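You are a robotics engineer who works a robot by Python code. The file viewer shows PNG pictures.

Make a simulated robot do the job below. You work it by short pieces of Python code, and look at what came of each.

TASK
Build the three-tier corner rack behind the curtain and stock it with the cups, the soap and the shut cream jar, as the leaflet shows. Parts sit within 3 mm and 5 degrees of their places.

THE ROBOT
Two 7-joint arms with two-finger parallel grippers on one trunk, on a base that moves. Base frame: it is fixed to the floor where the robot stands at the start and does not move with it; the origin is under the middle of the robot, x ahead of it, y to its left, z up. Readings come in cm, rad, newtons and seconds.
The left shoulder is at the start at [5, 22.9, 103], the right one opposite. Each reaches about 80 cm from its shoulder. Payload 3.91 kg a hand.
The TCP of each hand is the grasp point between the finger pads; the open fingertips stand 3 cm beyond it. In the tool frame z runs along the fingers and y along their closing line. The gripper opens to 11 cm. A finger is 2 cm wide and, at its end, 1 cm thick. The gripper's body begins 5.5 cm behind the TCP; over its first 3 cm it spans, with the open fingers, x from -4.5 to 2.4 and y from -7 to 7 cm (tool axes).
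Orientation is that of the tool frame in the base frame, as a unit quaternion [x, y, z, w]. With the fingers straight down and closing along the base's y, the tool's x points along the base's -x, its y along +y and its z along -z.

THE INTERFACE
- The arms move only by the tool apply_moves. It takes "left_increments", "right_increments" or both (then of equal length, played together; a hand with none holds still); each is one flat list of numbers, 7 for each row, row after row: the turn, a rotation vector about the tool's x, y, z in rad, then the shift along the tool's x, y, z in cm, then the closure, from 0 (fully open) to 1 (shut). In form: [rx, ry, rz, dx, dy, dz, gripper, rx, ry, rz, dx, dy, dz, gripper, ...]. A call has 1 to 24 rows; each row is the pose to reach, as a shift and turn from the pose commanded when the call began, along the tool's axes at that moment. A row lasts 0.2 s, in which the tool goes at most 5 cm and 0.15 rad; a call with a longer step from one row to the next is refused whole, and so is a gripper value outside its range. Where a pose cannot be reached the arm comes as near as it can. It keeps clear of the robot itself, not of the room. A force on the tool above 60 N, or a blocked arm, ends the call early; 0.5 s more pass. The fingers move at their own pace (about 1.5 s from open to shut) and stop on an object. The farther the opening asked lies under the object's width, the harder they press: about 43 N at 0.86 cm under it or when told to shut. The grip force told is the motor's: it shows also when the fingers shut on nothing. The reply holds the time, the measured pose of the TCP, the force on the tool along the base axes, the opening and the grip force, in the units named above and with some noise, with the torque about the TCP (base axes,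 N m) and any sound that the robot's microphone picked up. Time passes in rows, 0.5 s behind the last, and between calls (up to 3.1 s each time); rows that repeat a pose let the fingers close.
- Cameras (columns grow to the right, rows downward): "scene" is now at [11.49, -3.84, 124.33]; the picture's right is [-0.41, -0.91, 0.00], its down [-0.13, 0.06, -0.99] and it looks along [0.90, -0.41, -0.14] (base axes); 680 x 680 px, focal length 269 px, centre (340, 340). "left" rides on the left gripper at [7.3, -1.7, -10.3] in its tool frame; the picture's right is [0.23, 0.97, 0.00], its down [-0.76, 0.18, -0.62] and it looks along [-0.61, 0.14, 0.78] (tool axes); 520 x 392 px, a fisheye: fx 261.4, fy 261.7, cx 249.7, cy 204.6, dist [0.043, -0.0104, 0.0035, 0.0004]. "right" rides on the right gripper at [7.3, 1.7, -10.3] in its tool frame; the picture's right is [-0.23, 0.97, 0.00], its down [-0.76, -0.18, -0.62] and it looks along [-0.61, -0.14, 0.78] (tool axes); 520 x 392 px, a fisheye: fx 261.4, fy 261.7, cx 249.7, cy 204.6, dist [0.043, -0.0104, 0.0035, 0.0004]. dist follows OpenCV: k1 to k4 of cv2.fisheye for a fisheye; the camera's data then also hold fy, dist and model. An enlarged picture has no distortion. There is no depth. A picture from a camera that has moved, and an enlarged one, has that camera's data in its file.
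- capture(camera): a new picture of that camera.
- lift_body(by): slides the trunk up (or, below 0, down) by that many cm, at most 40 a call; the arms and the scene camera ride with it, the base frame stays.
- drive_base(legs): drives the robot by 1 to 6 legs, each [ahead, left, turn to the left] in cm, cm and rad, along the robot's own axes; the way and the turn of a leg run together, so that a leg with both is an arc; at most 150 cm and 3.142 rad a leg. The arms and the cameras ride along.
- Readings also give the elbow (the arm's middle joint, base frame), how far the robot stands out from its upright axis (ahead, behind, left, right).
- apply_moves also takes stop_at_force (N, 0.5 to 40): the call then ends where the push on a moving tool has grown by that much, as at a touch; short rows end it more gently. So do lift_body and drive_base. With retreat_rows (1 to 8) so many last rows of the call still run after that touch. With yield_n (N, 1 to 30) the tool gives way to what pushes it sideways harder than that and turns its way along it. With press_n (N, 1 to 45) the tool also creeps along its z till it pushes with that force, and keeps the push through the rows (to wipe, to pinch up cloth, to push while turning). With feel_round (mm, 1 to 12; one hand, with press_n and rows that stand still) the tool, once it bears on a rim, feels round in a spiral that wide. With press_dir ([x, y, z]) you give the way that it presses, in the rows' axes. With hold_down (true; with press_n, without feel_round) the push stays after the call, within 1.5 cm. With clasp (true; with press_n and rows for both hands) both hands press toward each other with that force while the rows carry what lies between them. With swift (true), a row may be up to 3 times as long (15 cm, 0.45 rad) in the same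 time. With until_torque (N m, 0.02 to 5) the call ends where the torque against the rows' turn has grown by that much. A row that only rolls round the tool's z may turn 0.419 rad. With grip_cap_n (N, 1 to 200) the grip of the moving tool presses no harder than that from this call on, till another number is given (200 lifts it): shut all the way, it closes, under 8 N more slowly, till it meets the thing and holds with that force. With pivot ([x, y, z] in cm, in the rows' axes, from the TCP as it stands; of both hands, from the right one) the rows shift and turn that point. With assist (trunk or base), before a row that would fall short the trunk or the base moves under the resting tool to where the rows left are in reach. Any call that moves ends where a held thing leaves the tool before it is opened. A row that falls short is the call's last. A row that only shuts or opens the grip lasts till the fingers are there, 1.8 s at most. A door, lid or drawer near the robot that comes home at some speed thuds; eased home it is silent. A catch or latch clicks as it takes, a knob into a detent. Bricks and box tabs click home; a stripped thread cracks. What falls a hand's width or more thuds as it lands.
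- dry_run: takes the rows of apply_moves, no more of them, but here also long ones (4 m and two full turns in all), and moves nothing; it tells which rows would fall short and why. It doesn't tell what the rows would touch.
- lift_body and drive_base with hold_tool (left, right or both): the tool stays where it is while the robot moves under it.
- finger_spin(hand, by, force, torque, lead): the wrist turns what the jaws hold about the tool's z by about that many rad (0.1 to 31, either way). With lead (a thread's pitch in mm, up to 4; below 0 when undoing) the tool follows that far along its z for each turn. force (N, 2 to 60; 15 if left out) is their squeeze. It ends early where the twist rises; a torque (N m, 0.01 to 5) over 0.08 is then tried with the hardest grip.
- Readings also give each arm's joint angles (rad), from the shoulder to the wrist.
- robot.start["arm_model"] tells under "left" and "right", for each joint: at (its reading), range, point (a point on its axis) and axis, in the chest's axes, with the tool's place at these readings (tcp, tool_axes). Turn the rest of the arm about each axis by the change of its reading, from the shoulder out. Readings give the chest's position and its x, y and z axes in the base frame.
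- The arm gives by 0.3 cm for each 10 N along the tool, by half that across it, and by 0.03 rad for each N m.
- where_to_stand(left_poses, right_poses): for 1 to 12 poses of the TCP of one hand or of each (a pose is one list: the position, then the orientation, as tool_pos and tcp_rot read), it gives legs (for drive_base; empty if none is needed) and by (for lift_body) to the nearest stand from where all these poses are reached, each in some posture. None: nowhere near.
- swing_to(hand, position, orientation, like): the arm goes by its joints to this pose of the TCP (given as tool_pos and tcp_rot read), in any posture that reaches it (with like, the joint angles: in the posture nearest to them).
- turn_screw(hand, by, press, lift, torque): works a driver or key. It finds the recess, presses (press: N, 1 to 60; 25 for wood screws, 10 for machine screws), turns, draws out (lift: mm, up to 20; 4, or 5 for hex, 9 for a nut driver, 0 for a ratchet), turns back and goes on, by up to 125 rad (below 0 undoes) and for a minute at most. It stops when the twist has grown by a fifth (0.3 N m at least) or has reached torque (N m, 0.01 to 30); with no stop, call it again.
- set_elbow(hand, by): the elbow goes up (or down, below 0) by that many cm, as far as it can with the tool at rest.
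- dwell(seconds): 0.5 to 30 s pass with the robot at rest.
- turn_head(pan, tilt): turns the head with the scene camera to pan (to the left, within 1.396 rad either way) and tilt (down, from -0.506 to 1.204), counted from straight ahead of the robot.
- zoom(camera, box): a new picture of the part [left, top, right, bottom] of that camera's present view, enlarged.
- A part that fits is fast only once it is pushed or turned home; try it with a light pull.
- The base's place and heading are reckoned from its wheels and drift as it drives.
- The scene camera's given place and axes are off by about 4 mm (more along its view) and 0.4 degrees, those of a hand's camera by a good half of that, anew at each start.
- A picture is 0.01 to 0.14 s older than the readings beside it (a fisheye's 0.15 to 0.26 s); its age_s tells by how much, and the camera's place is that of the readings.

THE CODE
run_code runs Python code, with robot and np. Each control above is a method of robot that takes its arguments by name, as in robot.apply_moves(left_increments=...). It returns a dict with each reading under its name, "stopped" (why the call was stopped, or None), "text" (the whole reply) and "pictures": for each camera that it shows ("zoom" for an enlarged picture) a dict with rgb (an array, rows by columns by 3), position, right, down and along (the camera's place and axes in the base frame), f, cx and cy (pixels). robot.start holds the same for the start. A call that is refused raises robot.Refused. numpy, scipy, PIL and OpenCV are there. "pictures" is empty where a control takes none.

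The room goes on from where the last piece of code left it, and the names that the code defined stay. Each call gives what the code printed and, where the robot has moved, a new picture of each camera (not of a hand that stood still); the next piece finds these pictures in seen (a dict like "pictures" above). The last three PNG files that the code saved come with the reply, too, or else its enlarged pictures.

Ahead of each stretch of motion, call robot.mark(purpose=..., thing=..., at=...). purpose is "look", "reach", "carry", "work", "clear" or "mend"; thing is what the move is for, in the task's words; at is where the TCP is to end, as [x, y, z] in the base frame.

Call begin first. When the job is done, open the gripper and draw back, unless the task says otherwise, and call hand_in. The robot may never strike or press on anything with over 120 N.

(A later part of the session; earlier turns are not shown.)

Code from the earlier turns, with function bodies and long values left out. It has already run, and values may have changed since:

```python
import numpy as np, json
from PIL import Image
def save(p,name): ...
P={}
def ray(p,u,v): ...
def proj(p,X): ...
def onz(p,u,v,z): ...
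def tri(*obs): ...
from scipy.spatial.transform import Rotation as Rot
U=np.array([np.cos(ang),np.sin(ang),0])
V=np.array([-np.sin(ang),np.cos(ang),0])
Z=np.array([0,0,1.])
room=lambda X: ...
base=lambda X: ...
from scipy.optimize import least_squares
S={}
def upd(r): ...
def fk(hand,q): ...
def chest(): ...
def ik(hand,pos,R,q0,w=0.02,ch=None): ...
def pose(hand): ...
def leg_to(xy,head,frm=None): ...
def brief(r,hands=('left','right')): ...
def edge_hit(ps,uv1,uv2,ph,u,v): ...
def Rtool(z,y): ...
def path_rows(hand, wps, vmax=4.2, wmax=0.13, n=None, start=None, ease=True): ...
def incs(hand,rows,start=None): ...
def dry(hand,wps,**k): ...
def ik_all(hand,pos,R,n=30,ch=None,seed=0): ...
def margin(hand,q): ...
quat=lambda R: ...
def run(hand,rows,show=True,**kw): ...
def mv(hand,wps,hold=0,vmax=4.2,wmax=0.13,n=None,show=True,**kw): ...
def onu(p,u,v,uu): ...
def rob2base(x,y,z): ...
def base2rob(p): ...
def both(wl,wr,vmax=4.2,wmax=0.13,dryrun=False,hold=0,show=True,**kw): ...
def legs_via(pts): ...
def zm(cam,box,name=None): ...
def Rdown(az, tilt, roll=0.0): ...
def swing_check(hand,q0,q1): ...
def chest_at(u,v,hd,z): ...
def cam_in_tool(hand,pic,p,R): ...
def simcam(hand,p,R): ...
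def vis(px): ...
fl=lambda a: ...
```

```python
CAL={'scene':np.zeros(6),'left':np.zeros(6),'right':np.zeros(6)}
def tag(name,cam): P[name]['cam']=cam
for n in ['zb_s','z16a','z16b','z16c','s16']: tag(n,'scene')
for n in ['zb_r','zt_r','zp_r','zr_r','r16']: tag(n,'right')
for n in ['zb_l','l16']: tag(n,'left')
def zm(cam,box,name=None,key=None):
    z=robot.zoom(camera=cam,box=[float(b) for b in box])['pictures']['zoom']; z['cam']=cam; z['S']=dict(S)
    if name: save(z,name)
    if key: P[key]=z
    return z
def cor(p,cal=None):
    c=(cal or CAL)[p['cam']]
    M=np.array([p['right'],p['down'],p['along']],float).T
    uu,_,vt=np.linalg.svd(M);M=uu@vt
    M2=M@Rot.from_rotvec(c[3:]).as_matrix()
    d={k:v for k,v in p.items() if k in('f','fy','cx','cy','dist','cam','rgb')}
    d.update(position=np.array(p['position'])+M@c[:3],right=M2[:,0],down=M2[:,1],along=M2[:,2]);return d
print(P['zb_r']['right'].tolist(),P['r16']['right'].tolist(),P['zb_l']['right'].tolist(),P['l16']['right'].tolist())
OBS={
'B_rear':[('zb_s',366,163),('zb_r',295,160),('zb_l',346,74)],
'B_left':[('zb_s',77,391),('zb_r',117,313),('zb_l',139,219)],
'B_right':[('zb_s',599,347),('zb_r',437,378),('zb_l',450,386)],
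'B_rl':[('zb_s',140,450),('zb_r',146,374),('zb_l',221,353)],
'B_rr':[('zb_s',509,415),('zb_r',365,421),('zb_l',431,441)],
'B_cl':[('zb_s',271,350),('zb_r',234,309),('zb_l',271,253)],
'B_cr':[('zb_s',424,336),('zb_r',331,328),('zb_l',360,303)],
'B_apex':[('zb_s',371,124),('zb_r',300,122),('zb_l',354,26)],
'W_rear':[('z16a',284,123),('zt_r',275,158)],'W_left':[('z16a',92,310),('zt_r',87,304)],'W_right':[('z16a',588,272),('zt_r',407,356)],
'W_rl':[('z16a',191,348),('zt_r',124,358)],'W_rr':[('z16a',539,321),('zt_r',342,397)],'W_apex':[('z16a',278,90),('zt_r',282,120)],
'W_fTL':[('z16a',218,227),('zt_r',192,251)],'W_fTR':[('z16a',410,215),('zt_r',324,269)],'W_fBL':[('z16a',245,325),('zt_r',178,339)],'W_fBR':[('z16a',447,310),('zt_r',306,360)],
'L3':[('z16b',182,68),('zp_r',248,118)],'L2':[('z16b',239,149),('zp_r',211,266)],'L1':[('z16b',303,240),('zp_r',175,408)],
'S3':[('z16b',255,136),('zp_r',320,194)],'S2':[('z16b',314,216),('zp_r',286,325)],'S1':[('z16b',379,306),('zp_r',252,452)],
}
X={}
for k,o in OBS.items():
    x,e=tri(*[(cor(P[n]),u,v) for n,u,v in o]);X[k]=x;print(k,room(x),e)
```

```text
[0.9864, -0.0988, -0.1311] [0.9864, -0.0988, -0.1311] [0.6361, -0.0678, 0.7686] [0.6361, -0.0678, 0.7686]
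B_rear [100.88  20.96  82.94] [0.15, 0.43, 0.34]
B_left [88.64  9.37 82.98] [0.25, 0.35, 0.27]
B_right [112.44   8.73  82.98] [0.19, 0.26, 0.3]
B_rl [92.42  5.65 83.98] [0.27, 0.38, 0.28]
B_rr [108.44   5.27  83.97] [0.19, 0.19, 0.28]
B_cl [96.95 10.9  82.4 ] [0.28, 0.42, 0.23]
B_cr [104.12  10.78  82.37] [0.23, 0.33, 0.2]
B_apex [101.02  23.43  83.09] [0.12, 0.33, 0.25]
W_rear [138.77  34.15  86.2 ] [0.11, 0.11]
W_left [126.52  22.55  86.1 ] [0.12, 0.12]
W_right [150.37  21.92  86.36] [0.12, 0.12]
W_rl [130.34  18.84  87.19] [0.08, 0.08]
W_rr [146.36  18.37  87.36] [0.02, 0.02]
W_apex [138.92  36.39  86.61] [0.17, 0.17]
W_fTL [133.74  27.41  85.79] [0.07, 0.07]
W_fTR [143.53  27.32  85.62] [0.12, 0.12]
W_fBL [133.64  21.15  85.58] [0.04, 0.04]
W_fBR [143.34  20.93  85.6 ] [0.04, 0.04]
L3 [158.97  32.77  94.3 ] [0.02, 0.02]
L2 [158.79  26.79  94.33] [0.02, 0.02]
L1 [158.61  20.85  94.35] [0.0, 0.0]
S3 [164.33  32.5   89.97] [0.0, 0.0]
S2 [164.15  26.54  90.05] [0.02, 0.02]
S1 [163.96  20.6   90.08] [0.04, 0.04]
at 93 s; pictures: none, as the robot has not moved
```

```python
c0,C0=chest()
def best(tp,R,cz=None,seeds=None,hand='right'):
    c=c0.copy()
    if cz: c[2]=cz
    out=[]
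    for qi in seeds or ([0.9,0.7,-0.4,1.6,-1.5,1.4,0.3],[1.4,0.8,-1.0,1.5,-1.2,1.4,0.8],[1.4,0.8,-1.0,1.5,-1.2,1.4,-1.5],[1.9,0.6,-1.4,1.3,-0.8,1.4,2.0]):
        q,e=ik(hand,base(tp),R,np.array(qi),w=0.05,ch=(c,C0));out.append((e>0.2,-margin(hand,q),q,e))
    b=sorted(out,key=lambda x:x[:2])[0];return b[2],b[3],room(C0@fk(hand,b[2])[2][3]+c)
tests={'rail pick':((135,2,87),Rdown(0,0)),'rail pick2':((135,2,87),Rdown(180,0)),'rail0':((100.4,3.3,89),Rdown(0,0)),'rail0b':((100.4,3.3,89),Rdown(180,0)),'rail2':((100.4,3.3,115),Rdown(0,0)),'rail2b':((100.4,3.3,115),Rdown(180,0)),
'postL3':((159,33,91),Rdown(75,30)),'postS3':((164.3,32.5,87),Rdown(75,30)),'left':((88.6,9.4,95),Rdown(140,30)),'rear':((100.9,21,95),Rdown(127,30)),'right':((112.4,8.7,95),Rdown(125,30)),
'left2':((88.6,9.4,110),Rdown(140,30)),'tier pick':((138.6,24,88),Rdown(90,0)),'tier pl':((100.6,11,99),Rdown(90,0)),'tier pl2':((100.6,11,112),Rdown(90,0)),'knob':((161,-1.5,83),Rdown(90,0)),'knobL':((88.6,9.4,110),Rdown(140,0)),'knobR':((100.9,21,110),Rdown(127,0))}
for cz in (108,116,123):
    print(cz)
    for k,(tp,R) in tests.items():
        q,e,el=best(tp,R,cz);print('  ',k,q,round(e,1),'m',round(margin('right',q),2),el)
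```

```text
108
   rail pick [ 1.23  0.96 -1.27  2.25 -1.71  1.71  2.8 ] 0.0 m 0.2 [162.43  -9.72 102.18]
   rail pick2 [ 1.72  0.97 -1.81  2.25 -1.58  1.43 -0.32] 0.0 m 0.26 [162.58  -9.16 110.36]
   rail0 [ 2.12 -0.33 -2.09  1.44 -0.86  1.04  2.98] 0.0 m 0.02 [126.37  -2.42 122.05]
   rail0b [ 1.55 -0.19 -1.55  1.44 -1.6   1.59  0.04] 0.0 m 0.21 [130.46   2.51 107.39]
   rail2 [ 2.33 -0.25 -1.64  1.03 -0.81  1.72  2.87] 0.0 m 0.13 [128.41  -5.96 128.15]
   rail2b [ 2.13 -0.27 -1.35  1.03 -1.12  1.88 -0.16] 0.0 m 0.12 [128.08  -2.85 123.98]
   postL3 [ 1.45  0.84 -1.35  1.05 -1.94  1.17  0.48] 0.0 m 0.84 [159.89  -6.01 105.69]
   postS3 [ 1.38  0.86 -1.35  0.91 -1.87  1.05  0.32] 0.0 m 0.87 [160.36  -6.7  104.29]
   left [ 1.63 -0.35 -1.51  1.23 -1.88  1.22  0.74] 0.0 m 0.05 [125.81   0.95 109.77]
   rear [ 1.59 -0.05 -1.48  1.26 -1.9   1.24  0.69] 0.0 m 0.35 [134.79   3.24 108.83]
   right [ 1.9   0.36 -1.77  2.05 -1.82  1.11  1.17] 0.0 m 0.46 [147.35   0.39 117.24]
   left2 [ 2.11 -0.38 -1.56  1.02 -1.32  1.22  0.57] 0.0 m 0.03 [124.93  -3.32 122.39]
   tier pick [ 1.7   0.6  -1.83  1.26 -1.41  1.43  0.61] 0.0 m 0.58 [154.13  -1.44 110.94]
   tier pl [ 1.79 -0.24 -1.52  1.07 -1.38  1.67  1.31] 0.0 m 0.16 [128.88   1.34 114.67]
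   tier pl2 [ 2.12 -0.34 -1.57  0.74 -1.08  1.82  1.12] 0.0 m 0.06 [125.87  -3.08 122.79]
   knob [ 1.51  1.69 -1.72  2.03 -1.66  1.38  0.33] 0.0 m 0.48 [168.73 -29.97 107.81]
   knobL [ 2.1  -0.38 -1.57  0.89 -1.07  1.5   0.42] 6.4 m 0.02 [124.77  -3.29 122.2 ]
   knobR [ 1.99 -0.38 -1.57  0.46 -1.26  1.74  0.23] 3.2 m 0.02 [124.79  -1.87 119.45]
116
   rail pick [ 0.97  0.94 -1.26  2.19 -1.95  1.62  2.74] 0.0 m 0.26 [161.94 -11.34 105.38]
   rail pick2 [ 1.69  0.9  -2.08  2.19 -1.76  1.19 -0.27] 0.0 m 0.32 [161.2   -7.35 117.42]
   rail0 [ 0.97 -0.25 -1.22  1.4  -2.27  1.89  2.98] 0.0 m 0.02 [128.67  -2.79  99.77]
   rail0b [ 1.32 -0.19 -1.58  1.4  -1.82  1.57  0.01] 0.0 m 0.21 [130.42   1.58 108.57]
   rail2 [ 2.23 -0.21 -1.72  1.25 -0.87  1.53  2.96] 0.0 m 0.05 [129.63  -3.75 134.07]
   rail2b [ 1.99 -0.21 -1.44  1.25 -1.19  1.73 -0.06] 0.0 m 0.19 [129.73  -0.38 128.47]
   postL3 [ 1.31  0.81 -1.38  1.   -1.96  1.01  0.5 ] 0.0 m 0.9 [159.29  -5.96 110.58]
   postS3 [ 1.25  0.8  -1.38  0.8  -1.85  0.88  0.3 ] 0.0 m 0.76 [158.99  -6.07 109.15]
   left [ 1.46 -0.35 -1.61  1.22 -2.02  1.14  0.77] 0.0 m 0.05 [125.82   0.82 112.79]
   rear [ 1.45 -0.05 -1.55  1.25 -2.03  1.14  0.71] 0.0 m 0.35 [134.82   3.02 112.19]
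   right [ 1.77  0.32 -1.91  2.05 -2.06  1.03  1.29] 0.0 m 0.47 [146.3    1.74 121.14]
   left2 [ 1.99 -0.35 -1.67  1.17 -1.44  1.09  0.69] 0.0 m 0.05 [125.56  -1.46 127.36]
   tier pick [ 1.58  0.57 -1.89  1.21 -1.45  1.28  0.6 ] 0.0 m 0.68 [153.33  -0.8  115.5 ]
   tier pl [ 1.58 -0.23 -1.51  1.13 -1.58  1.62  1.34] 0.0 m 0.17 [129.32   2.22 116.42]
   tier pl2 [ 1.91 -0.26 -1.51  0.98 -1.28  1.73  1.26] 0.0 m 0.14 [128.18   0.2  125.83]
   knob [ 0.97  1.6  -1.46  1.94 -1.74  1.11  0.37] 0.0 m 0.57 [168.81 -27.17 115.58]
   knobL [ 1.91 -0.38 -1.57  0.98 -1.25  1.45  0.48] 5.6 m 0.02 [124.81  -1.06 125.45]
   knobR [ 1.84 -0.38 -1.57  0.52 -1.36  1.67  0.26] 1.8 m 0.02 [124.82  -0.42 123.41]
123
   rail pick [ 0.79  0.9  -1.26  2.08 -2.14  1.52  2.68] 0.0 m 0.32 [161.01 -12.85 108.7 ]
   rail pick2 [ 1.14  0.92 -1.67  2.08 -2.03  1.32 -0.35] 0.0 m 0.43 [161.48  -9.64 114.24]
   rail0 [ 0.62 -0.34 -1.01  1.31 -2.77  1.9   2.69] 0.0 m 0.06 [126.2  -10.04 100.19]
   rail0b [ 1.16 -0.2  -1.62  1.31 -1.97  1.5  -0.05] 0.0 m 0.2 [130.14  -0.13 110.82]
   rail2 [ 2.19 -0.23 -1.85  1.37 -0.88  1.34  2.98] 0.0 m 0.02 [129.26  -2.91 139.71]
   rail2b [ 1.89 -0.19 -1.54  1.37 -1.26  1.6  -0.01] 0.0 m 0.21 [130.34   0.96 132.48]
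   postL3 [ 1.21  0.74 -1.42  0.87 -1.96  0.85  0.48] 0.0 m 0.84 [157.7   -5.31 114.81]
   postS3 [ 1.    0.61 -0.83  0.57 -2.19  0.86  0.1 ] 0.0 m 0.53 [154.81  -5.15 110.08]
   left [ 1.31 -0.36 -1.69  1.15 -2.14  1.05  0.76] 0.0 m 0.04 [125.48  -0.14 115.51]
   rear [ 1.32 -0.06 -1.61  1.19 -2.13  1.04  0.71] 0.0 m 0.34 [134.26   2.21 115.27]
   right [ 1.62  0.29 -2.01  1.98 -2.27  0.98  1.37] 0.0 m 0.53 [145.27   2.46 123.7 ]
   left2 [ 1.63 -0.35 -1.51  1.23 -1.88  1.22  0.74] 0.0 m 0.05 [125.81   0.95 124.77]
   tier pick [ 1.24  0.54 -1.5   1.1  -1.78  1.35  0.56] 0.0 m 0.66 [152.39  -1.78 114.05]
   tier pl [ 1.45 -0.23 -1.58  1.12 -1.69  1.54  1.33] 0.0 m 0.17 [129.25   1.97 119.27]
   tier pl2 [ 1.74 -0.24 -1.52  1.09 -1.43  1.65  1.32] 0.0 m 0.17 [129.05   1.69 128.19]
   knob [ 0.82  1.48 -1.48  1.81 -1.83  0.95  0.39] 0.0 m 0.7 [168.49 -24.53 119.82]
   knobL [ 1.73 -0.38 -1.57  1.02 -1.43  1.42  0.52] 5.3 m 0.02 [124.83   0.22 127.43]
   knobR [ 1.7  -0.38 -1.57  0.56 -1.47  1.6   0.28] 1.2 m 0.02 [124.83   0.36 126.5 ]
at 93 s; pictures: none, as the robot has not moved
```

```python
def dry1(hand,poses):
    r=robot.dry_run(**{hand+'_increments':incs(hand,[(p,R,0.0) for p,R in poses])});return r['text']
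for k in ['rail pick2','rail0b','rail2b','left','rear','left2','tier pl','tier pl2','postS3','tier pick']:
    tp,R=tests[k];print(k,dry1('right',[(base(tp),R)]))
print(robot.where_to_stand(right_poses=[fl(base(tests[k][0]))+quat(tests[k][1]) for k in ['rail pick2','rail0b','rail2b','left','rear','left2','tier pl','tier pl2','postS3','tier pick','knobL','knobR']])['text'])
for zz in (40,50,60): print(base2rob(onz(P['r14'],161.5,243,zz)+ (np.array(S['robot x, y, heading'])-[88.31,-107.38,0])*[1,1,0]))
```

```text
rail pick2 every row is in reach
rail0b every row is in reach
rail2b every row is in reach
left every row is in reach
rear every row is in reach
left2 every row is in reach
tier pl every row is in reach
tier pl2 every row is in reach
postS3 every row is in reach
tier pick every row is in reach
legs: [[-7.5, -7.5, 0.0], [0.0, 0.0, 1.047]]
by: 0.0
[11.9  10.56 40.  ]
[15.27  5.95 50.  ]
[18.63  1.35 60.  ]
at 93 s; pictures: scene
```

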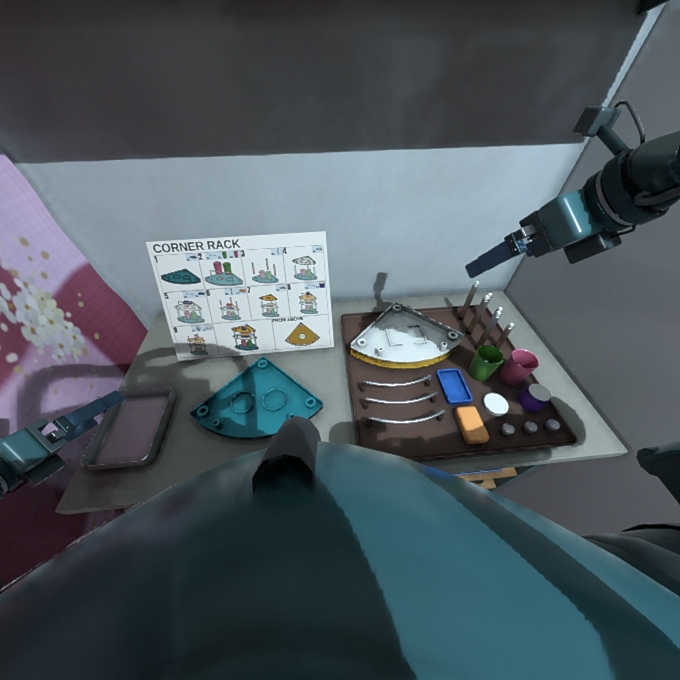

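```python
from scipy.ndimage import gaussian_filter, map_coordinates
from PIL import ImageDraw
r=robot.turn_head(pan=-0.1,tilt=0.5); upd(r)
def projN(p,Xs):
    d=np.atleast_2d(Xs)-p['position'];x,y,z=d@p['right'],d@p['down'],d@p['along']
    if p.get('dist') is not None:
        r=np.hypot(x,y)+1e-12;th=np.arctan2(r,z);k=p['dist'];td=th*(1+k[0]*th**2+k[1]*th**4+k[2]*th**6+k[3]*th**8)
        return np.c_[p['cx']+p['f']*td*x/r,p['cy']+p['fy']*td*y/r]
    return np.c_[p['cx']+p['f']*x/z,p['cy']+p['f']*y/z]
def circ(c,r,n=72,ax=None):
    t=np.linspace(0,2*np.pi,n,endpoint=False)
    if ax is None: a,b=U,V
    else:
        a=np.cross(ax,V);a/=np.linalg.norm(a);b=np.cross(ax,a)
    return np.array(c)+r*(np.outer(np.cos(t),a)+np.outer(np.sin(t),b))
def grad(p,sig=1.5):
    if '_g' not in p:
        I=np.sqrt(p['rgb'].astype(float)+4)
        p['_g']=[(gaussian_filter(I[...,c],sig,order=(0,1)),gaussian_filter(I[...,c],sig,order=(1,0))) for c in range(3)]
    return p['_g']
def edge_score(p,px,nn,offs):
    g=grad(p);pts=px[None]+offs[:,None];s=0
    for gx,gy in g:
        a=map_coordinates(gx,[pts[...,1],pts[...,0]],order=1);b=map_coordinates(gy,[pts[...,1],pts[...,0]],order=1)
        s=s+(a*nn[:,0]+b*nn[:,1])**2
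    return (s**0.3).mean(1)
def curve_normals(px):
    t=np.roll(px,-1,0)-np.roll(px,1,0);t/=np.linalg.norm(t,axis=1)[:,None]+1e-9;return np.c_[t[:,1],-t[:,0]]
def fit_circ(p,c,radii,rng=14,start=(0,0)):
    pc=cor(p);PX=[projN(pc,circ(c+Z*(r[1] if isinstance(r,tuple) else 0),r[0] if isinstance(r,tuple) else r)) for r in radii]
    px=np.vstack(PX);nn=np.vstack([curve_normals(a) for a in PX]);o=np.array(start,float)
    for R_,st in((rng,1.0),(1.2,0.2)):
        g=np.arange(-R_,R_+1e-6,st);offs=o+np.array(np.meshgrid(g,g)).reshape(2,-1).T
        s=edge_score(p,px,nn,offs);o=offs[np.argmax(s)]
    return projN(pc,c)[0]+o,o,s.max(),[a+o for a in PX]
def enhance(a):
    a=a.astype(float);lo,hi=np.percentile(a,0.5),np.percentile(a,99.7);return (255*np.clip((a-lo)/(hi-lo+1e-6),0,1)**0.75).astype(np.uint8)
def tile(items,name,cols=4,size=300):
    # items: (pic,centre px,half,curves,label)
    rows_=(len(items)+cols-1)//cols;W=Image.new('RGB',(cols*size,rows_*size))
    for i,(p,c,hf,curves,lab) in enumerate(items):
        x0,y0=int(round(c[0]-hf)),int(round(c[1]-hf));hf=int(hf)
        im=Image.fromarray(p['rgb']).crop((x0,y0,x0+2*hf,y0+2*hf));im=Image.fromarray(enhance(np.array(im))).resize((size,size),Image.BICUBIC)
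        d=ImageDraw.Draw(im);k=size/(2*hf)
        for cv in curves:
            for q in np.atleast_2d(cv)[::1]:
                x,y=(q[0]-x0+0.5)*k,(q[1]-y0+0.5)*k;d.ellipse([x-.7,y-.7,x+.7,y+.7],fill=(255,0,0))
        d.text((3,3),lab,fill=(255,255,0));W.paste(im,((i%cols)*size,(i//cols)*size))
    W.save(name)
FULL={}
def full(cam):
    p=robot.capture(camera=cam)['pictures'][cam];p['cam']=cam;FULL[cam]=p;return p
def zat(cam,Xw,half=None,key=None,name=None):
    f=FULL[cam];c=projN(cor(f),Xw)[0];half=half or (56 if cam=='scene' else 43)
    H,Wd=f['rgb'].shape[:2]
    x=np.clip(c[0],half,Wd-half);y=np.clip(c[1],half,H-half)
    return zm(cam,[x-half,y-half,x+half,y+half],name,key)
for cam in('scene','left','right'): full(cam)
# radii from the best views
for cam,k in(('right','W_rear'),('left','B_left'),('left','B_rl'),('left','B_cl')):
    z=zat(cam,X[k]);out=[]
    for rr in np.arange(0.2,1.3,0.03) if k!='B_cl' else np.arange(2.2,3.2,0.03):
        c,o,s,_=fit_circ(z,X[k],[rr],rng=30 if k!='W_rear' else 12);out.append((round(float(rr),2),round(float(s),2),o.round().astype(int).tolist()))
    print(k,out)
```

```text
W_rear [(0.2, 0.8, [5, 7]), (0.23, 0.8, [4, 7]), (0.26, 0.8, [2, 7]), (0.29, 0.81, [1, 7]), (0.32, 0.88, [-1, 6]), (0.35, 0.96, [-1, 5]), (0.38, 1.01, [-1, 5]), (0.41, 1.02, [-1, 4]), (0.44, 1.02, [-1, 3]), (0.47, 1.03, [-1, 2]), (0.5, 1.12, [-1, 0]), (0.53, 1.21, [-1, -1]), (0.56, 1.2, [-1, -1]), (0.59, 1.08, [-1, -1]), (0.62, 0.93, [-3, -2]), (0.65, 0.89, [-3, -4]), (0.68, 0.89, [-2, -4]), (0.71, 0.84, [-2, -5]), (0.74, 0.75, [-2, -5]), (0.77, 0.73, [9, 0]), (0.8, 0.77, [9, 0]), (0.83, 0.8, [8, -1]), (0.86, 0.84, [-11, -4]), (0.89, 0.9, [-2, -12]), (0.92, 0.93, [-3, -11]), (0.95, 0.91, [-3, -11]), (0.98, 0.83, [-4, -10]), (1.01, 0.75, [-5, -9]), (1.04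, 0.74, [8, -12]), (1.07, 0.74, [9, -12]), (1.1, 0.79, [-4, -5]), (1.13, 0.96, [-2, -4]), (1.16, 1.16, [-2, -4]), (1.19, 1.27, [-2, -3]), (1.22, 1.24, [-2, -3]), (1.25, 1.09, [-2, -2]), (1.28, 0.95, [-1, -1])]
B_left [(0.2, 0.81, [-21, 24]), (0.23, 0.82, [-21, 23]), (0.26, 0.8, [-21, 21]), (0.29, 0.76, [-20, 21]), (0.32, 0.74, [-19, 20]), (0.35, 0.74, [-18, 19]), (0.38, 0.75, [-18, 17]), (0.41, 0.76, [-17, 17]), (0.44, 0.79, [-17, 15]), (0.47, 0.85, [-16, 14]), (0.5, 0.97, [-14, 13]), (0.53, 1.2, [-13, 12]), (0.56, 1.22, [-13, 12]), (0.59, 1.02, [-12, 11]), (0.62, 0.86, [-12, 9]), (0.65, 0.78, [-11, 8]), (0.68, 0.77, [-9, 8]), (0.71, 0.81, [-7, 10]), (0.74, 0.84, [-6, 11]), (0.77, 0.72, [-6, 11]), (0.8, 0.7, [-20, -1]), (0.83, 0.69, [-18, -2]), (0.86, 0.65, [-14, -4]), (0.89, 0.64, [-11, -4]), (0.92, 0.63, [-4, -2]), (0.95, 0.63, [-3, 0]), (0.98, 0.62, [-14, -10]), (1.01, 0.61, [-11, -10]), (1.04, 0.6, [-8, -10]), (1.07, 0.59, [-6, -10]), (1.1, 0.56, [-10, 9]), (1.13, 0.7, [-9, 10]), (1.16, 0.8, [-6, 10]), (1.19, 0.94, [-6, 11]), (1.22, 0.83, [-6, 12]), (1.25, 0.71, [-6, 14]), (1.28, 0.63, [-5, 16])]
B_rl [(0.2, 0.84, [-12, 15]), (0.23, 0.89, [-12, 14]), (0.26, 0.96, [-11, 12]), (0.29, 1.06, [-10, 11]), (0.32, 1.17, [-10, 9]), (0.35, 1.13, [-10, 9]), (0.38, 0.95, [-9, 8]), (0.41, 0.83, [-8, 6]), (0.44, 0.82, [-6, 7]), (0.47, 0.87, [-5, 8]), (0.5, 0.85, [-4, 9]), (0.53, 0.71, [-3, 9]), (0.56, 0.73, [-2, 6]), (0.59, 0.74, [-3, 3]), (0.62, 0.69, [-2, 4]), (0.65, 0.6, [0, 11]), (0.68, 0.64, [-6, 8]), (0.71, 0.72, [-6, 8]), (0.74, 0.69, [-5, 9]), (0.77, 0.59, [-5, 10]), (0.8, 0.51, [-4, 13]), (0.83, 0.47, [-4, 15]), (0.86, 0.43, [-3, 16]), (0.89, 0.4, [-8, 16]), (0.92, 0.37, [-9, 17]), (0.95, 0.37, [26, -7]), (0.98, 0.37, [26, -5]), (1.01, 0.38, [27, -4]), (1.04, 0.38, [29, -1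]), (1.07, 0.38, [7, -18]), (1.1, 0.4, [7, -17]), (1.13, 0.42, [9, -14]), (1.16, 0.4, [12, -9]), (1.19, 0.4, [14, -6]), (1.22, 0.4, [16, -2]), (1.25, 0.4, [18, 0]), (1.28, 0.39, [19, 3])]
B_cl [(2.2, 0.85, [-17, 9]), (2.23, 0.8, [-17, 10]), (2.26, 0.73, [-13, 17]), (2.29, 0.73, [-14, 6]), (2.32, 0.75, [-14, 8]), (2.35, 0.76, [-13, 8]), (2.38, 0.76, [-12, 11]), (2.41, 0.77, [-11, 10]), (2.44, 0.92, [-4, 9]), (2.47, 1.01, [-4, 9]), (2.5, 0.93, [-4, 9]), (2.53, 0.99, [-7, 7]), (2.56, 1.07, [-7, 6]), (2.59, 1.08, [-6, 5]), (2.62, 1.0, [-6, 4]), (2.65, 0.88, [-4, 3]), (2.68, 0.85, [-4, 11]), (2.71, 0.88, [-3, 9]), (2.74, 0.89, [-3, 9]), (2.77, 0.93, [-1, 9]), (2.8, 0.9, [0, 9]), (2.83, 0.78, [0, 10]), (2.86, 0.73, [2, 11]), (2.89, 0.71, [3, 11]), (2.92, 0.7, [3, 12]), (2.95, 0.67, [4, 13]), (2.98, 0.66, [-14, 15]), (3.01, 0.67, [-14, 16]), (3.04, 0.71, [-17, 10]), (3.07, 0.72, [-17, 9]), (3.1, 0.71, [-17, 7]), (3.13, 0.72, [-19, 1]), (3.16, 0.71, [-19, -1]), (3.19, 0.69, [-19, -3])]
at 95 s; pictures: scene, 109_zoom.png, 110_zoom.png, 111_zoom.png
```

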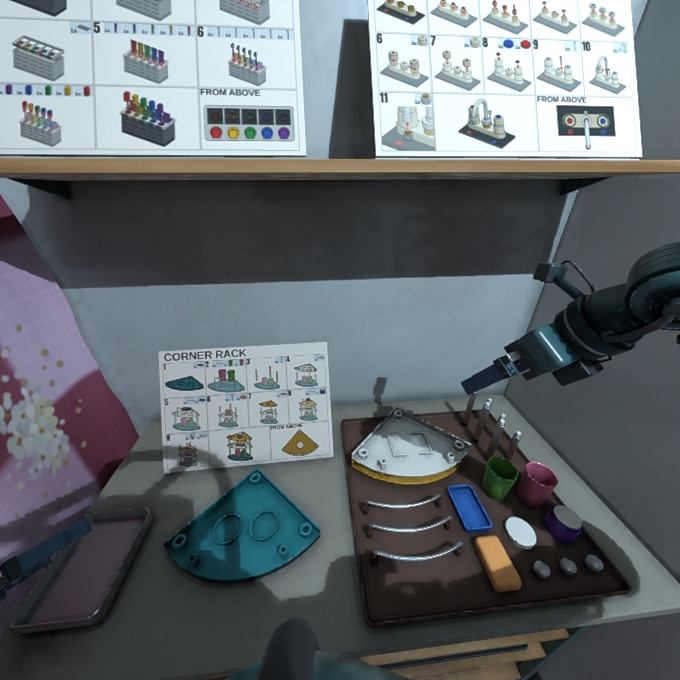

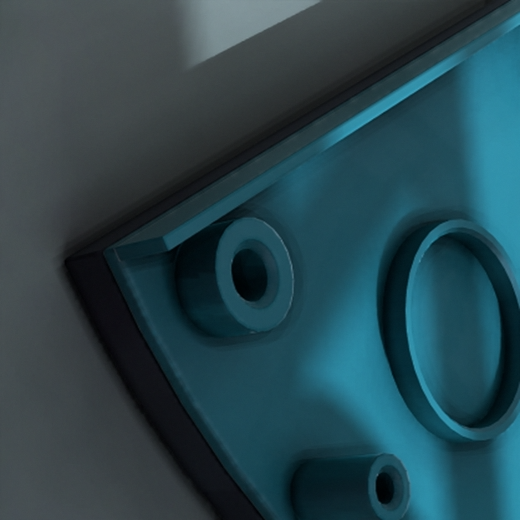

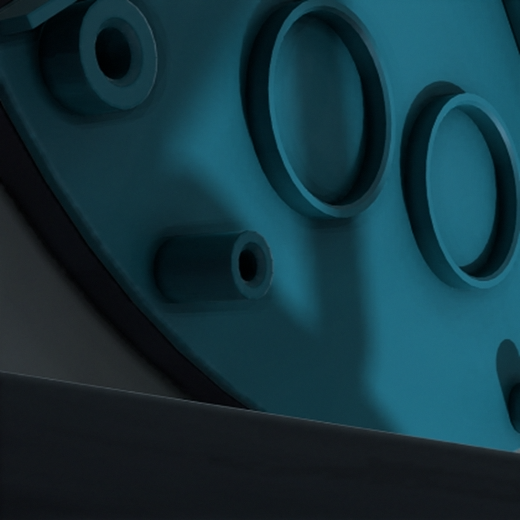

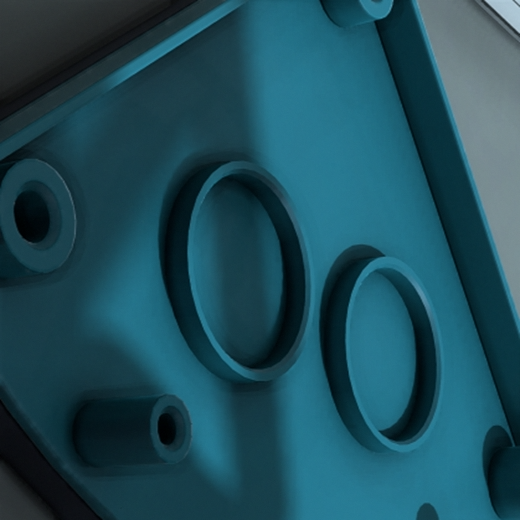

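```python
RAD={'post':[1.19,(0.54,-0.18),0.73],'rail':[0.71,(0.33,-0.15),0.48],'ring':[2.48,2.78]}
def kind(k): 
    s=k.split('_')[1]; return 'post' if s in('rear','left','right') else 'rail' if s in('rl','rr') else 'ring'
BA=[]  # (key,pic,px)
def measure(cam,keys,rng=16,name=None,store=True,Xs=None,half=None):
    full(cam);items=[];out={};Xs=Xs or X
    for k in keys:
        z=zat(cam,Xs[k],half);c,o,s,cv=fit_circ(z,Xs[k],RAD[kind(k)],rng=rng)
        z.pop('_g',None);out[k]=(z,c)
        hf=max(30,1.5*np.ptp(np.vstack(cv),axis=0).max()/2)
        items.append((z,c,hf,[a[::3] for a in cv],'%s %s %s %.2f'%(cam,k,o.round(1),s)))
        if store: BA.append((k,z,c))
    if name: tile(items,name,size=260)
    return out
KB=['B_rear','B_left','B_right','B_rl','B_rr','B_cl','B_cr'];KW=['W_rear','W_left','W_right','W_rl','W_rr']
o1=measure('scene',KB+KW,name='t1.png');o2=measure('right',KB+KW,name='t2.png');o3=measure('left',KB,name='t3.png')
```

```text
at 95 s; pictures: t1.png, t2.png, t3.png
```

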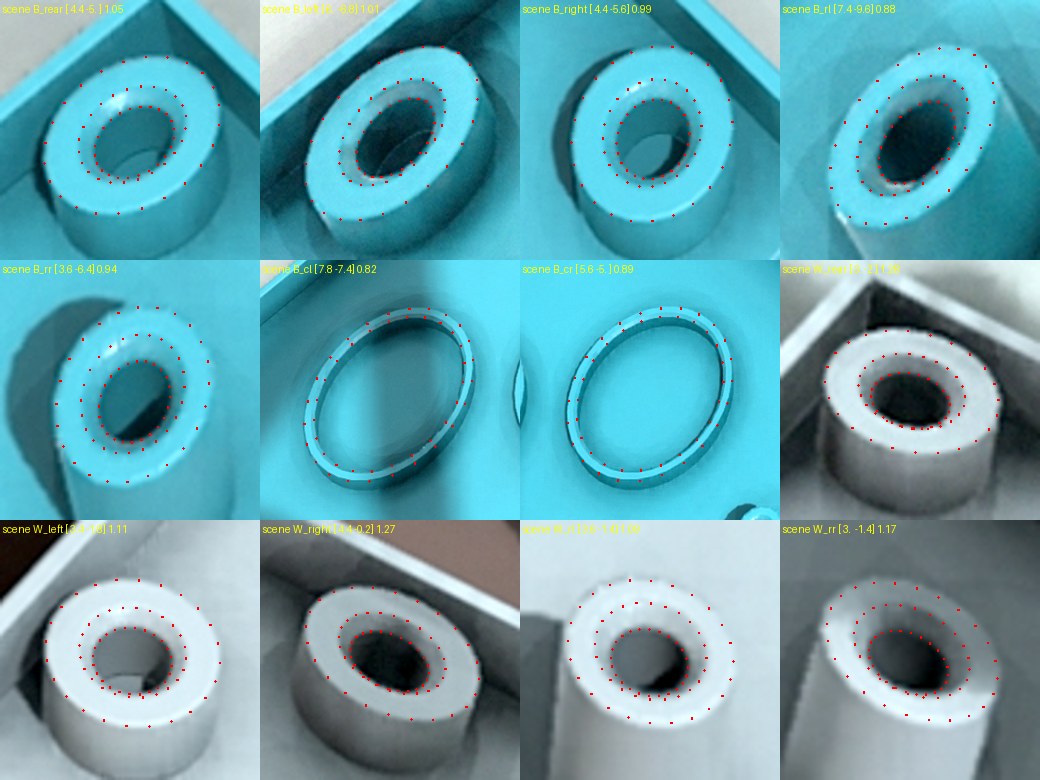

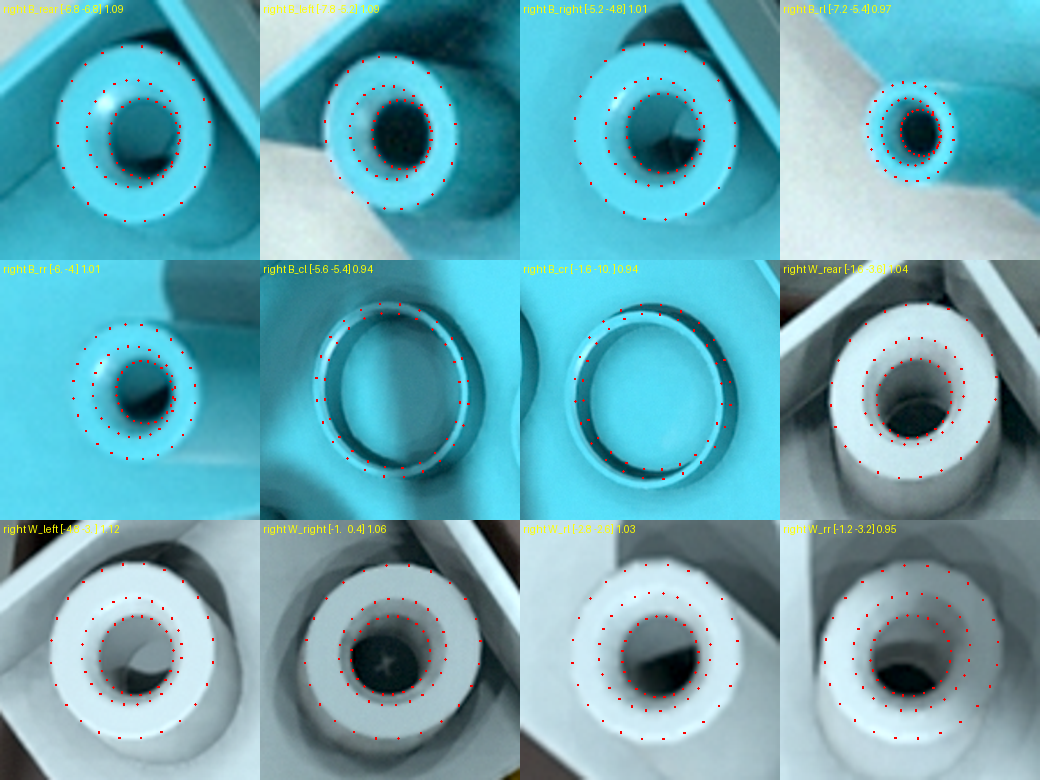

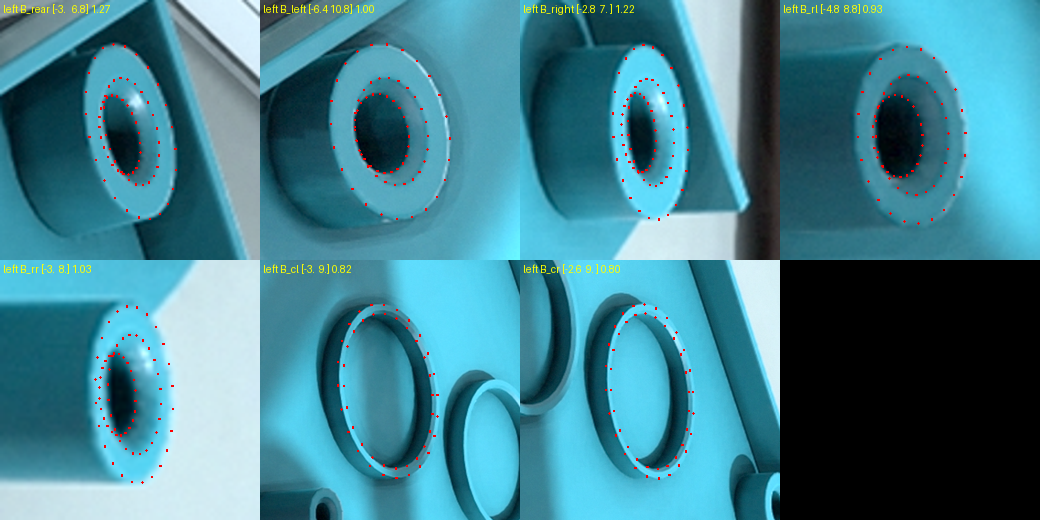

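```python
BA=[b for b in BA if kind(b[0])!='ring']
zm('scene',[355,480,468,593],'z1.png','zr_s')
zm('right',[120,115,210,205],'z2.png','zf_r1');zm('right',[320,110,410,200],'z3.png','zf_r2')
```

```text
at 95 s; pictures: z1.png, z2.png, z3.png
```

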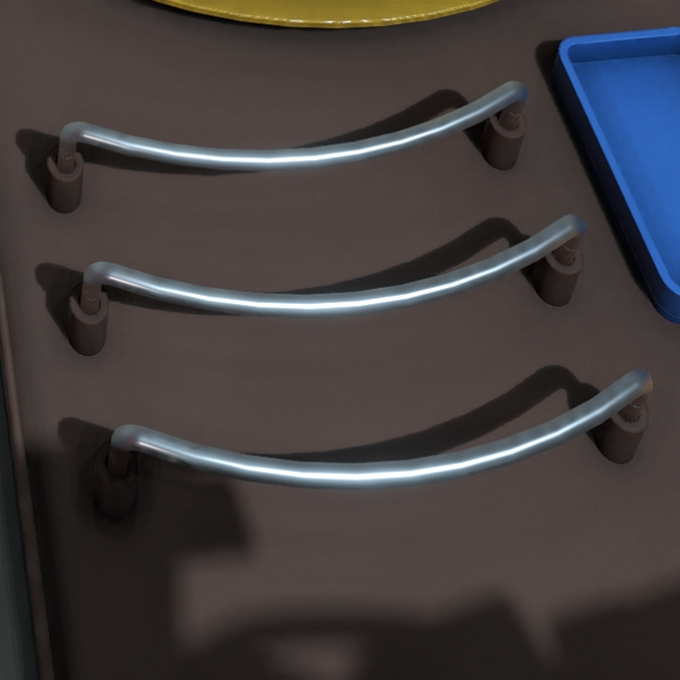

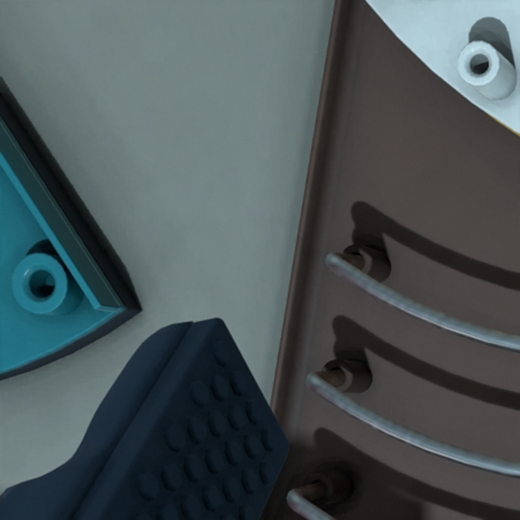

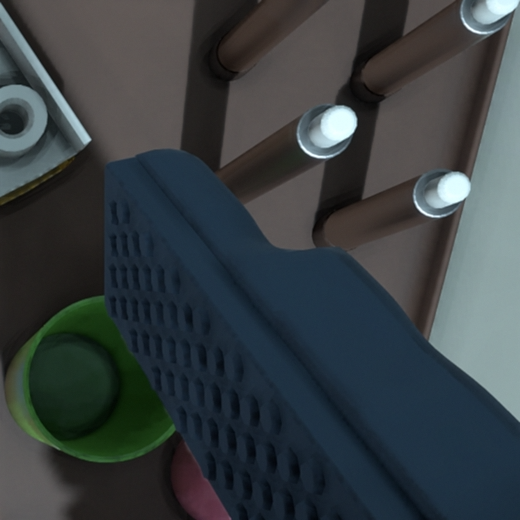

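```python
RO={'R3L':[('zr_s',72,130),('zr_r',74,102)],'R3R':[('zr_s',517,91),('zr_r',447,172)],'R2L':[('zr_s',96,271),('zr_r',57,205)],'R2R':[('zr_s',577,224),('zr_r',422,277)],'R1L':[('zr_s',123,436),('zr_r',40,308)],'R1R':[('zr_s',642,380),('zr_r',398,384)],
'H3L':[('zr_s',66,166),('zr_r',94,103)],'H3R':[('zr_s',508,124),('zr_r',452,171)],'H2L':[('zr_s',89,306),('zr_r',77,204)],'H2R':[('zr_s',564,257),('zr_r',429,273)],'H1R':[('zr_s',628,414),('zr_r',407,376)],
'R1M':[('zr_s',385,474),('zr_r',215,385)]}
for k,o in RO.items():
    x,e=tri(*[(cor(P[n]),u,v) for n,u,v in o]);X[k]=x;print(k,room(x),e)
p,R=pose('right')
for n,sy in(('zf_r1',-1),('zf_r2',1)):
    print(n,[projN(cor(P[n]),p+R@np.array([sx,sy*5.49,3.0]))[0] for sx in(1,-1)])
```

```text
R3L [125.23  11.54  85.09] [0.08, 0.08]
R3R [141.21  11.29  84.59] [0.02, 0.02]
R2L [125.08   7.12  85.  ] [0.09, 0.09]
R2R [141.03   6.8   84.81] [0.13, 0.13]
R1L [124.92   2.63  84.94] [0.07, 0.07]
R1R [140.81   2.26  84.93] [0.13, 0.13]
H3L [125.12  11.7   82.76] [0.13, 0.13]
H3R [141.24  11.39  82.52] [0.09, 0.09]
H2L [124.99   7.2   82.79] [0.1, 0.1]
H2R [141.07   6.89  82.66] [0.13, 0.13]
H1R [140.89   2.33  82.73] [0.13, 0.13]
R1M [132.66   0.87  84.23] [0.24, 0.24]
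zf_r1 [array([248.92, 317.2 ]), array([318.74, 449.39])]
zf_r2 [array([109.82, 162.96]), array([110.43, 308.97])]
at 95 s; pictures: none, as the robot has not moved
```

```python
FING=[(P['zf_r1'],pose('right'),(1,-1),10.98,(219,319)),(P['zf_r1'],pose('right'),(-1,-1),10.98,(288,443)),(P['zf_r2'],pose('right'),(1,1),10.98,(105,166)),(P['zf_r2'],pose('right'),(-1,1),10.98,(105,305))]
clo=lambda w:1-w/11.0
Rrail=Rdown(180-1.6,0)
robot.mark(purpose="reach", thing="rail", at=fl(base([132.9,0.7,86.5])))
r=mv('right',[(base([132.9,0.7,95]),Rrail,clo(3.6))])
```

```text
t 97.4 stopped: None | base [101.99, -61.73, 1.285] chest z 123.0
  right pos [128.32, -34.75, 95.07] room [132.94   0.81  95.07] q [0.148, 0.989, -0.001, 0.001] F [-0.5, 0.0, 0.2] T [-0.01, -0.01, 0.0] w 3.54 gf 0.1 
     j [0.826, 0.838, -1.079, 2.241, -2.009, 1.78, -0.325] elbow [160.2  -10.84 108.52]
  >> right joints allow a turn about the tool's z of: [3.491, -2.793]
at 97 s; pictures: scene, right
```

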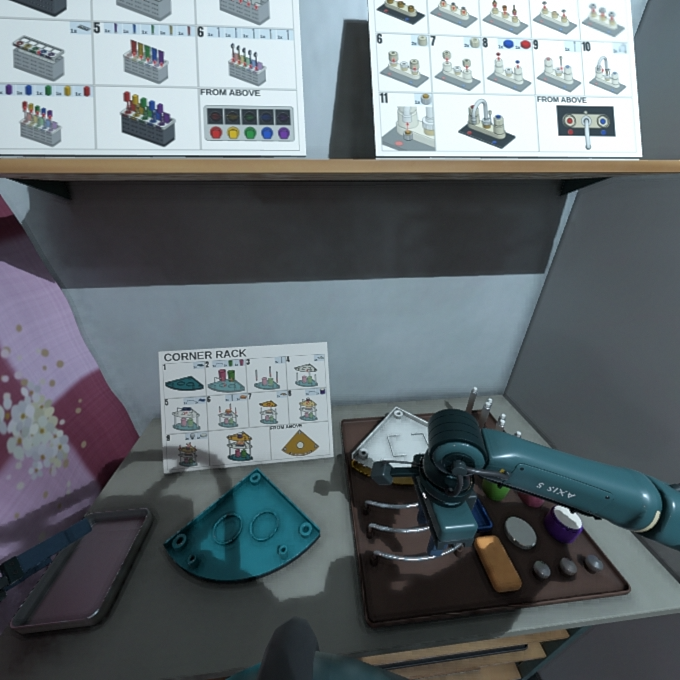

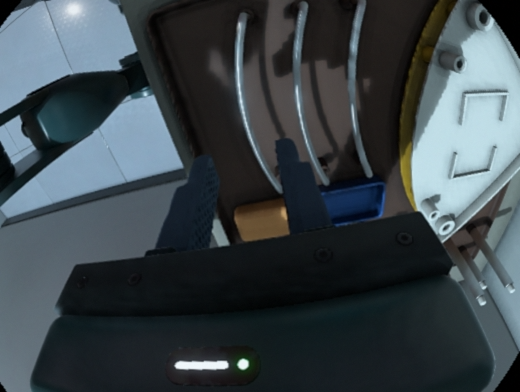

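```python
o4=measure('right',['W_left','W_rl','W_rr','W_right'],rng=25,name='t1.png')
zm('right',[215,0,325,110],'z1.png','zr2a');zm('right',[180,115,300,235],'z2.png','zr2b')
print({k:v for k,v in o4['W_left'][0].items() if k in('f','cx','cy','along')})
```

```text
{'along': array([ 0.54, -0.32, -0.78]), 'f': 331.7, 'cx': -191.5, 'cy': 711.0}
at 97 s; pictures: t1.png, z1.png, z2.png
```

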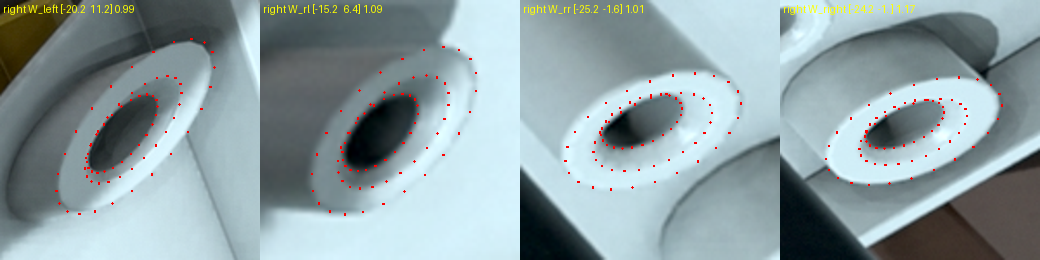

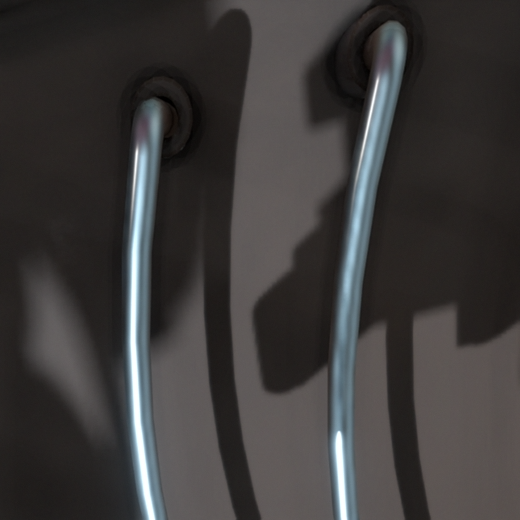

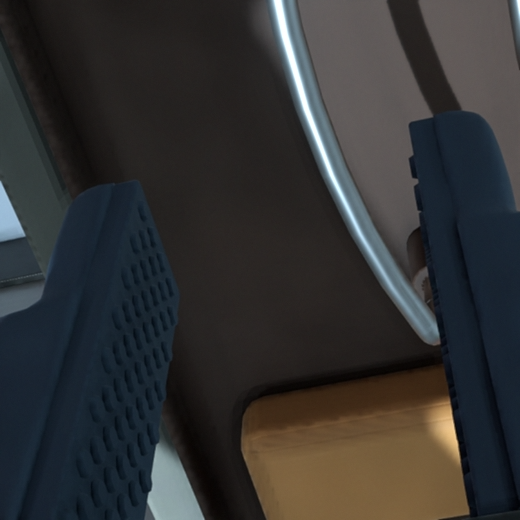

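```python
for o in (o1,o2,o3,o4):
    A=np.array([np.r_[z['position'],np.array(z['along'])*100,np.array(z['right'])*100] for z,c in o.values()]);print(A.std(0))
ps=pose('right')
FING+=[(P['zr2b'],ps,(1,-1),3.54,(138,181)),(P['zr2b'],ps,(-1,-1),3.54,(179,288)),(P['zr2b'],ps,(1,1),3.54,(410,122))]
def campt(p,px):
    # unit ray in camera axes
    d=np.array([(px[0]-p['cx'])/p['f'],(px[1]-p['cy'])/p['f'],1.]);return d/np.linalg.norm(d)
def orth(p):
    M=np.array([p['right'],p['down'],p['along']],float).T;uu,_,vt=np.linalg.svd(M);return uu@vt
LEVEL=[['B_rear','B_left','B_right'],['B_rl','B_rr'],['W_rear','W_left','W_right'],['W_rl','W_rr']]
def bundle(verbose=True):
    keys=sorted({b[0] for b in BA});ix={k:i for i,k in enumerate(keys)};cams=['scene','left','right']
    ob=[(ix[k],cams.index(p['cam']),np.array(p['position'],float),orth(p),campt(p,px)) for k,p,px in BA]
    fo=[]
    for p,(tp,tR),(sx,sy),w,px in FING:
        fo.append((cams.index(p['cam']),np.array(p['position'],float),orth(p),campt(p,px),tp,tR,sx,sy,w))
    x0=np.r_[np.concatenate([CAL[c] for c in cams]),[1.0,0.05,3.0],np.concatenate([X[k] for k in keys])]
    def res(x,raw=False):
        cal=x[:18].reshape(3,6);Rs=[Rot.from_rotvec(c[3:]).as_matrix() for c in cal];fg=x[18:21];pts=x[21:].reshape(-1,3);r=[];rw=[]
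        for i,ci,o,M,d in ob:
            v=Rs[ci].T@(M.T@(pts[i]-o)-cal[ci,:3]);e=np.cross(v,d);rw.append(np.linalg.norm(e));r+=list(e/np.hypot(0.02,0.0006*np.linalg.norm(v)))
        for ci,o,M,d,tp,tR,sx,sy,w in fo:
            pt=tp+tR@np.array([sx*fg[0],sy*(w/2+fg[1]),fg[2]]);v=Rs[ci].T@(M.T@(pt-o)-cal[ci,:3]);e=np.cross(v,d);rw.append(np.linalg.norm(e));r+=list(e/0.05)
        if raw: return rw
        r+=list(cal[0,:3]/[0.3,0.3,0.5])+list(cal[0,3:]/0.006)
        for c in cal[1:]: r+=list(c[:3]/[0.18,0.18,0.3])+list(c[3:]/0.0035)
        r+=list((fg-[1.0,0.05,3.0])/[0.1,0.08,0.1])
        for g in LEVEL:
            g=[k for k in g if k in ix]
            for k in g[1:]: r.append((pts[ix[k],2]-pts[ix[g[0]],2])/0.03)
        return np.array(r)
    s=least_squares(res,x0,loss='soft_l1',f_scale=2.0,x_scale='jac')
    for i,c in enumerate(cams): CAL[c]=s.x[6*i:6*i+6].copy()
    for k in keys: X[k]=s.x[21+3*ix[k]:24+3*ix[k]].copy()
    cov=np.linalg.inv(s.jac.T@s.jac);sd=np.sqrt(np.diag(cov))
    if verbose:
        for i,c in enumerate(cams): print(c,CAL[c][:3],np.degrees(CAL[c][3:]),'sd',sd[6*i:6*i+3],np.degrees(sd[6*i+3:6*i+6]))
        print('finger',s.x[18:21],'cost',s.cost,'n',len(ob))
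        print('res',np.array(res(s.x,True)))
        for k in keys: print(k,room(X[k]),'sd',sd[21+3*ix[k]:24+3*ix[k]])
bundle()
```

```text
[0. 0. 0. 0. 0. 0. 0. 0. 0.]
[0. 0. 0. 0. 0. 0. 0. 0. 0.]
[0. 0. 0. 0. 0. 0. 0. 0. 0.]
[0. 0. 0. 0. 0. 0. 0. 0. 0.]
scene [ 0.25  0.01 -0.33] [-0.04 -0.21  0.04] sd [0.2  0.2  0.16] [0.17 0.15 0.12]
left [-0.04 -0.12 -0.13] [0.07 0.   0.02] sd [0.15 0.13 0.2 ] [0.13 0.14 0.14]
right [ 0.24  0.04 -0.06] [-0.16  0.23 -0.21] sd [0.04 0.07 0.09] [0.11 0.08 0.11]
finger [0.93 0.14 2.9 ] cost 15.563938486491606 n 29
res [0.02 0.01 0.01 0.01 0.03 0.01 0.01 0.01 0.01 0.01 0.02 0.03 0.01 0.01
 0.03 0.   0.02 0.02 0.02 0.01 0.   0.   0.   0.   0.   0.02 0.01 0.01
 0.02 0.05 0.07 0.07 0.08 0.07 0.07 0.13]
B_left [88.56  9.3  82.83] sd [0.13 0.11 0.14]
B_rear [100.88  20.99  82.83] sd [0.11 0.12 0.14]
B_right [112.56   8.68  82.82] sd [0.08 0.09 0.14]
B_rl [92.4   5.61 83.83] sd [0.12 0.1  0.14]
B_rr [108.52   5.18  83.83] sd [0.09 0.09 0.14]
W_left [126.67  22.48  85.98] sd [0.06 0.09 0.1 ]
W_rear [138.98  34.28  85.99] sd [0.07 0.12 0.1 ]
W_right [150.76  21.99  86.  ] sd [0.06 0.08 0.1 ]
W_rl [130.54  18.8   86.97] sd [0.05 0.08 0.1 ]
W_rr [146.71  18.47  86.98] sd [0.05 0.07 0.1 ]
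at 97 s; pictures: none, as the robot has not moved
```

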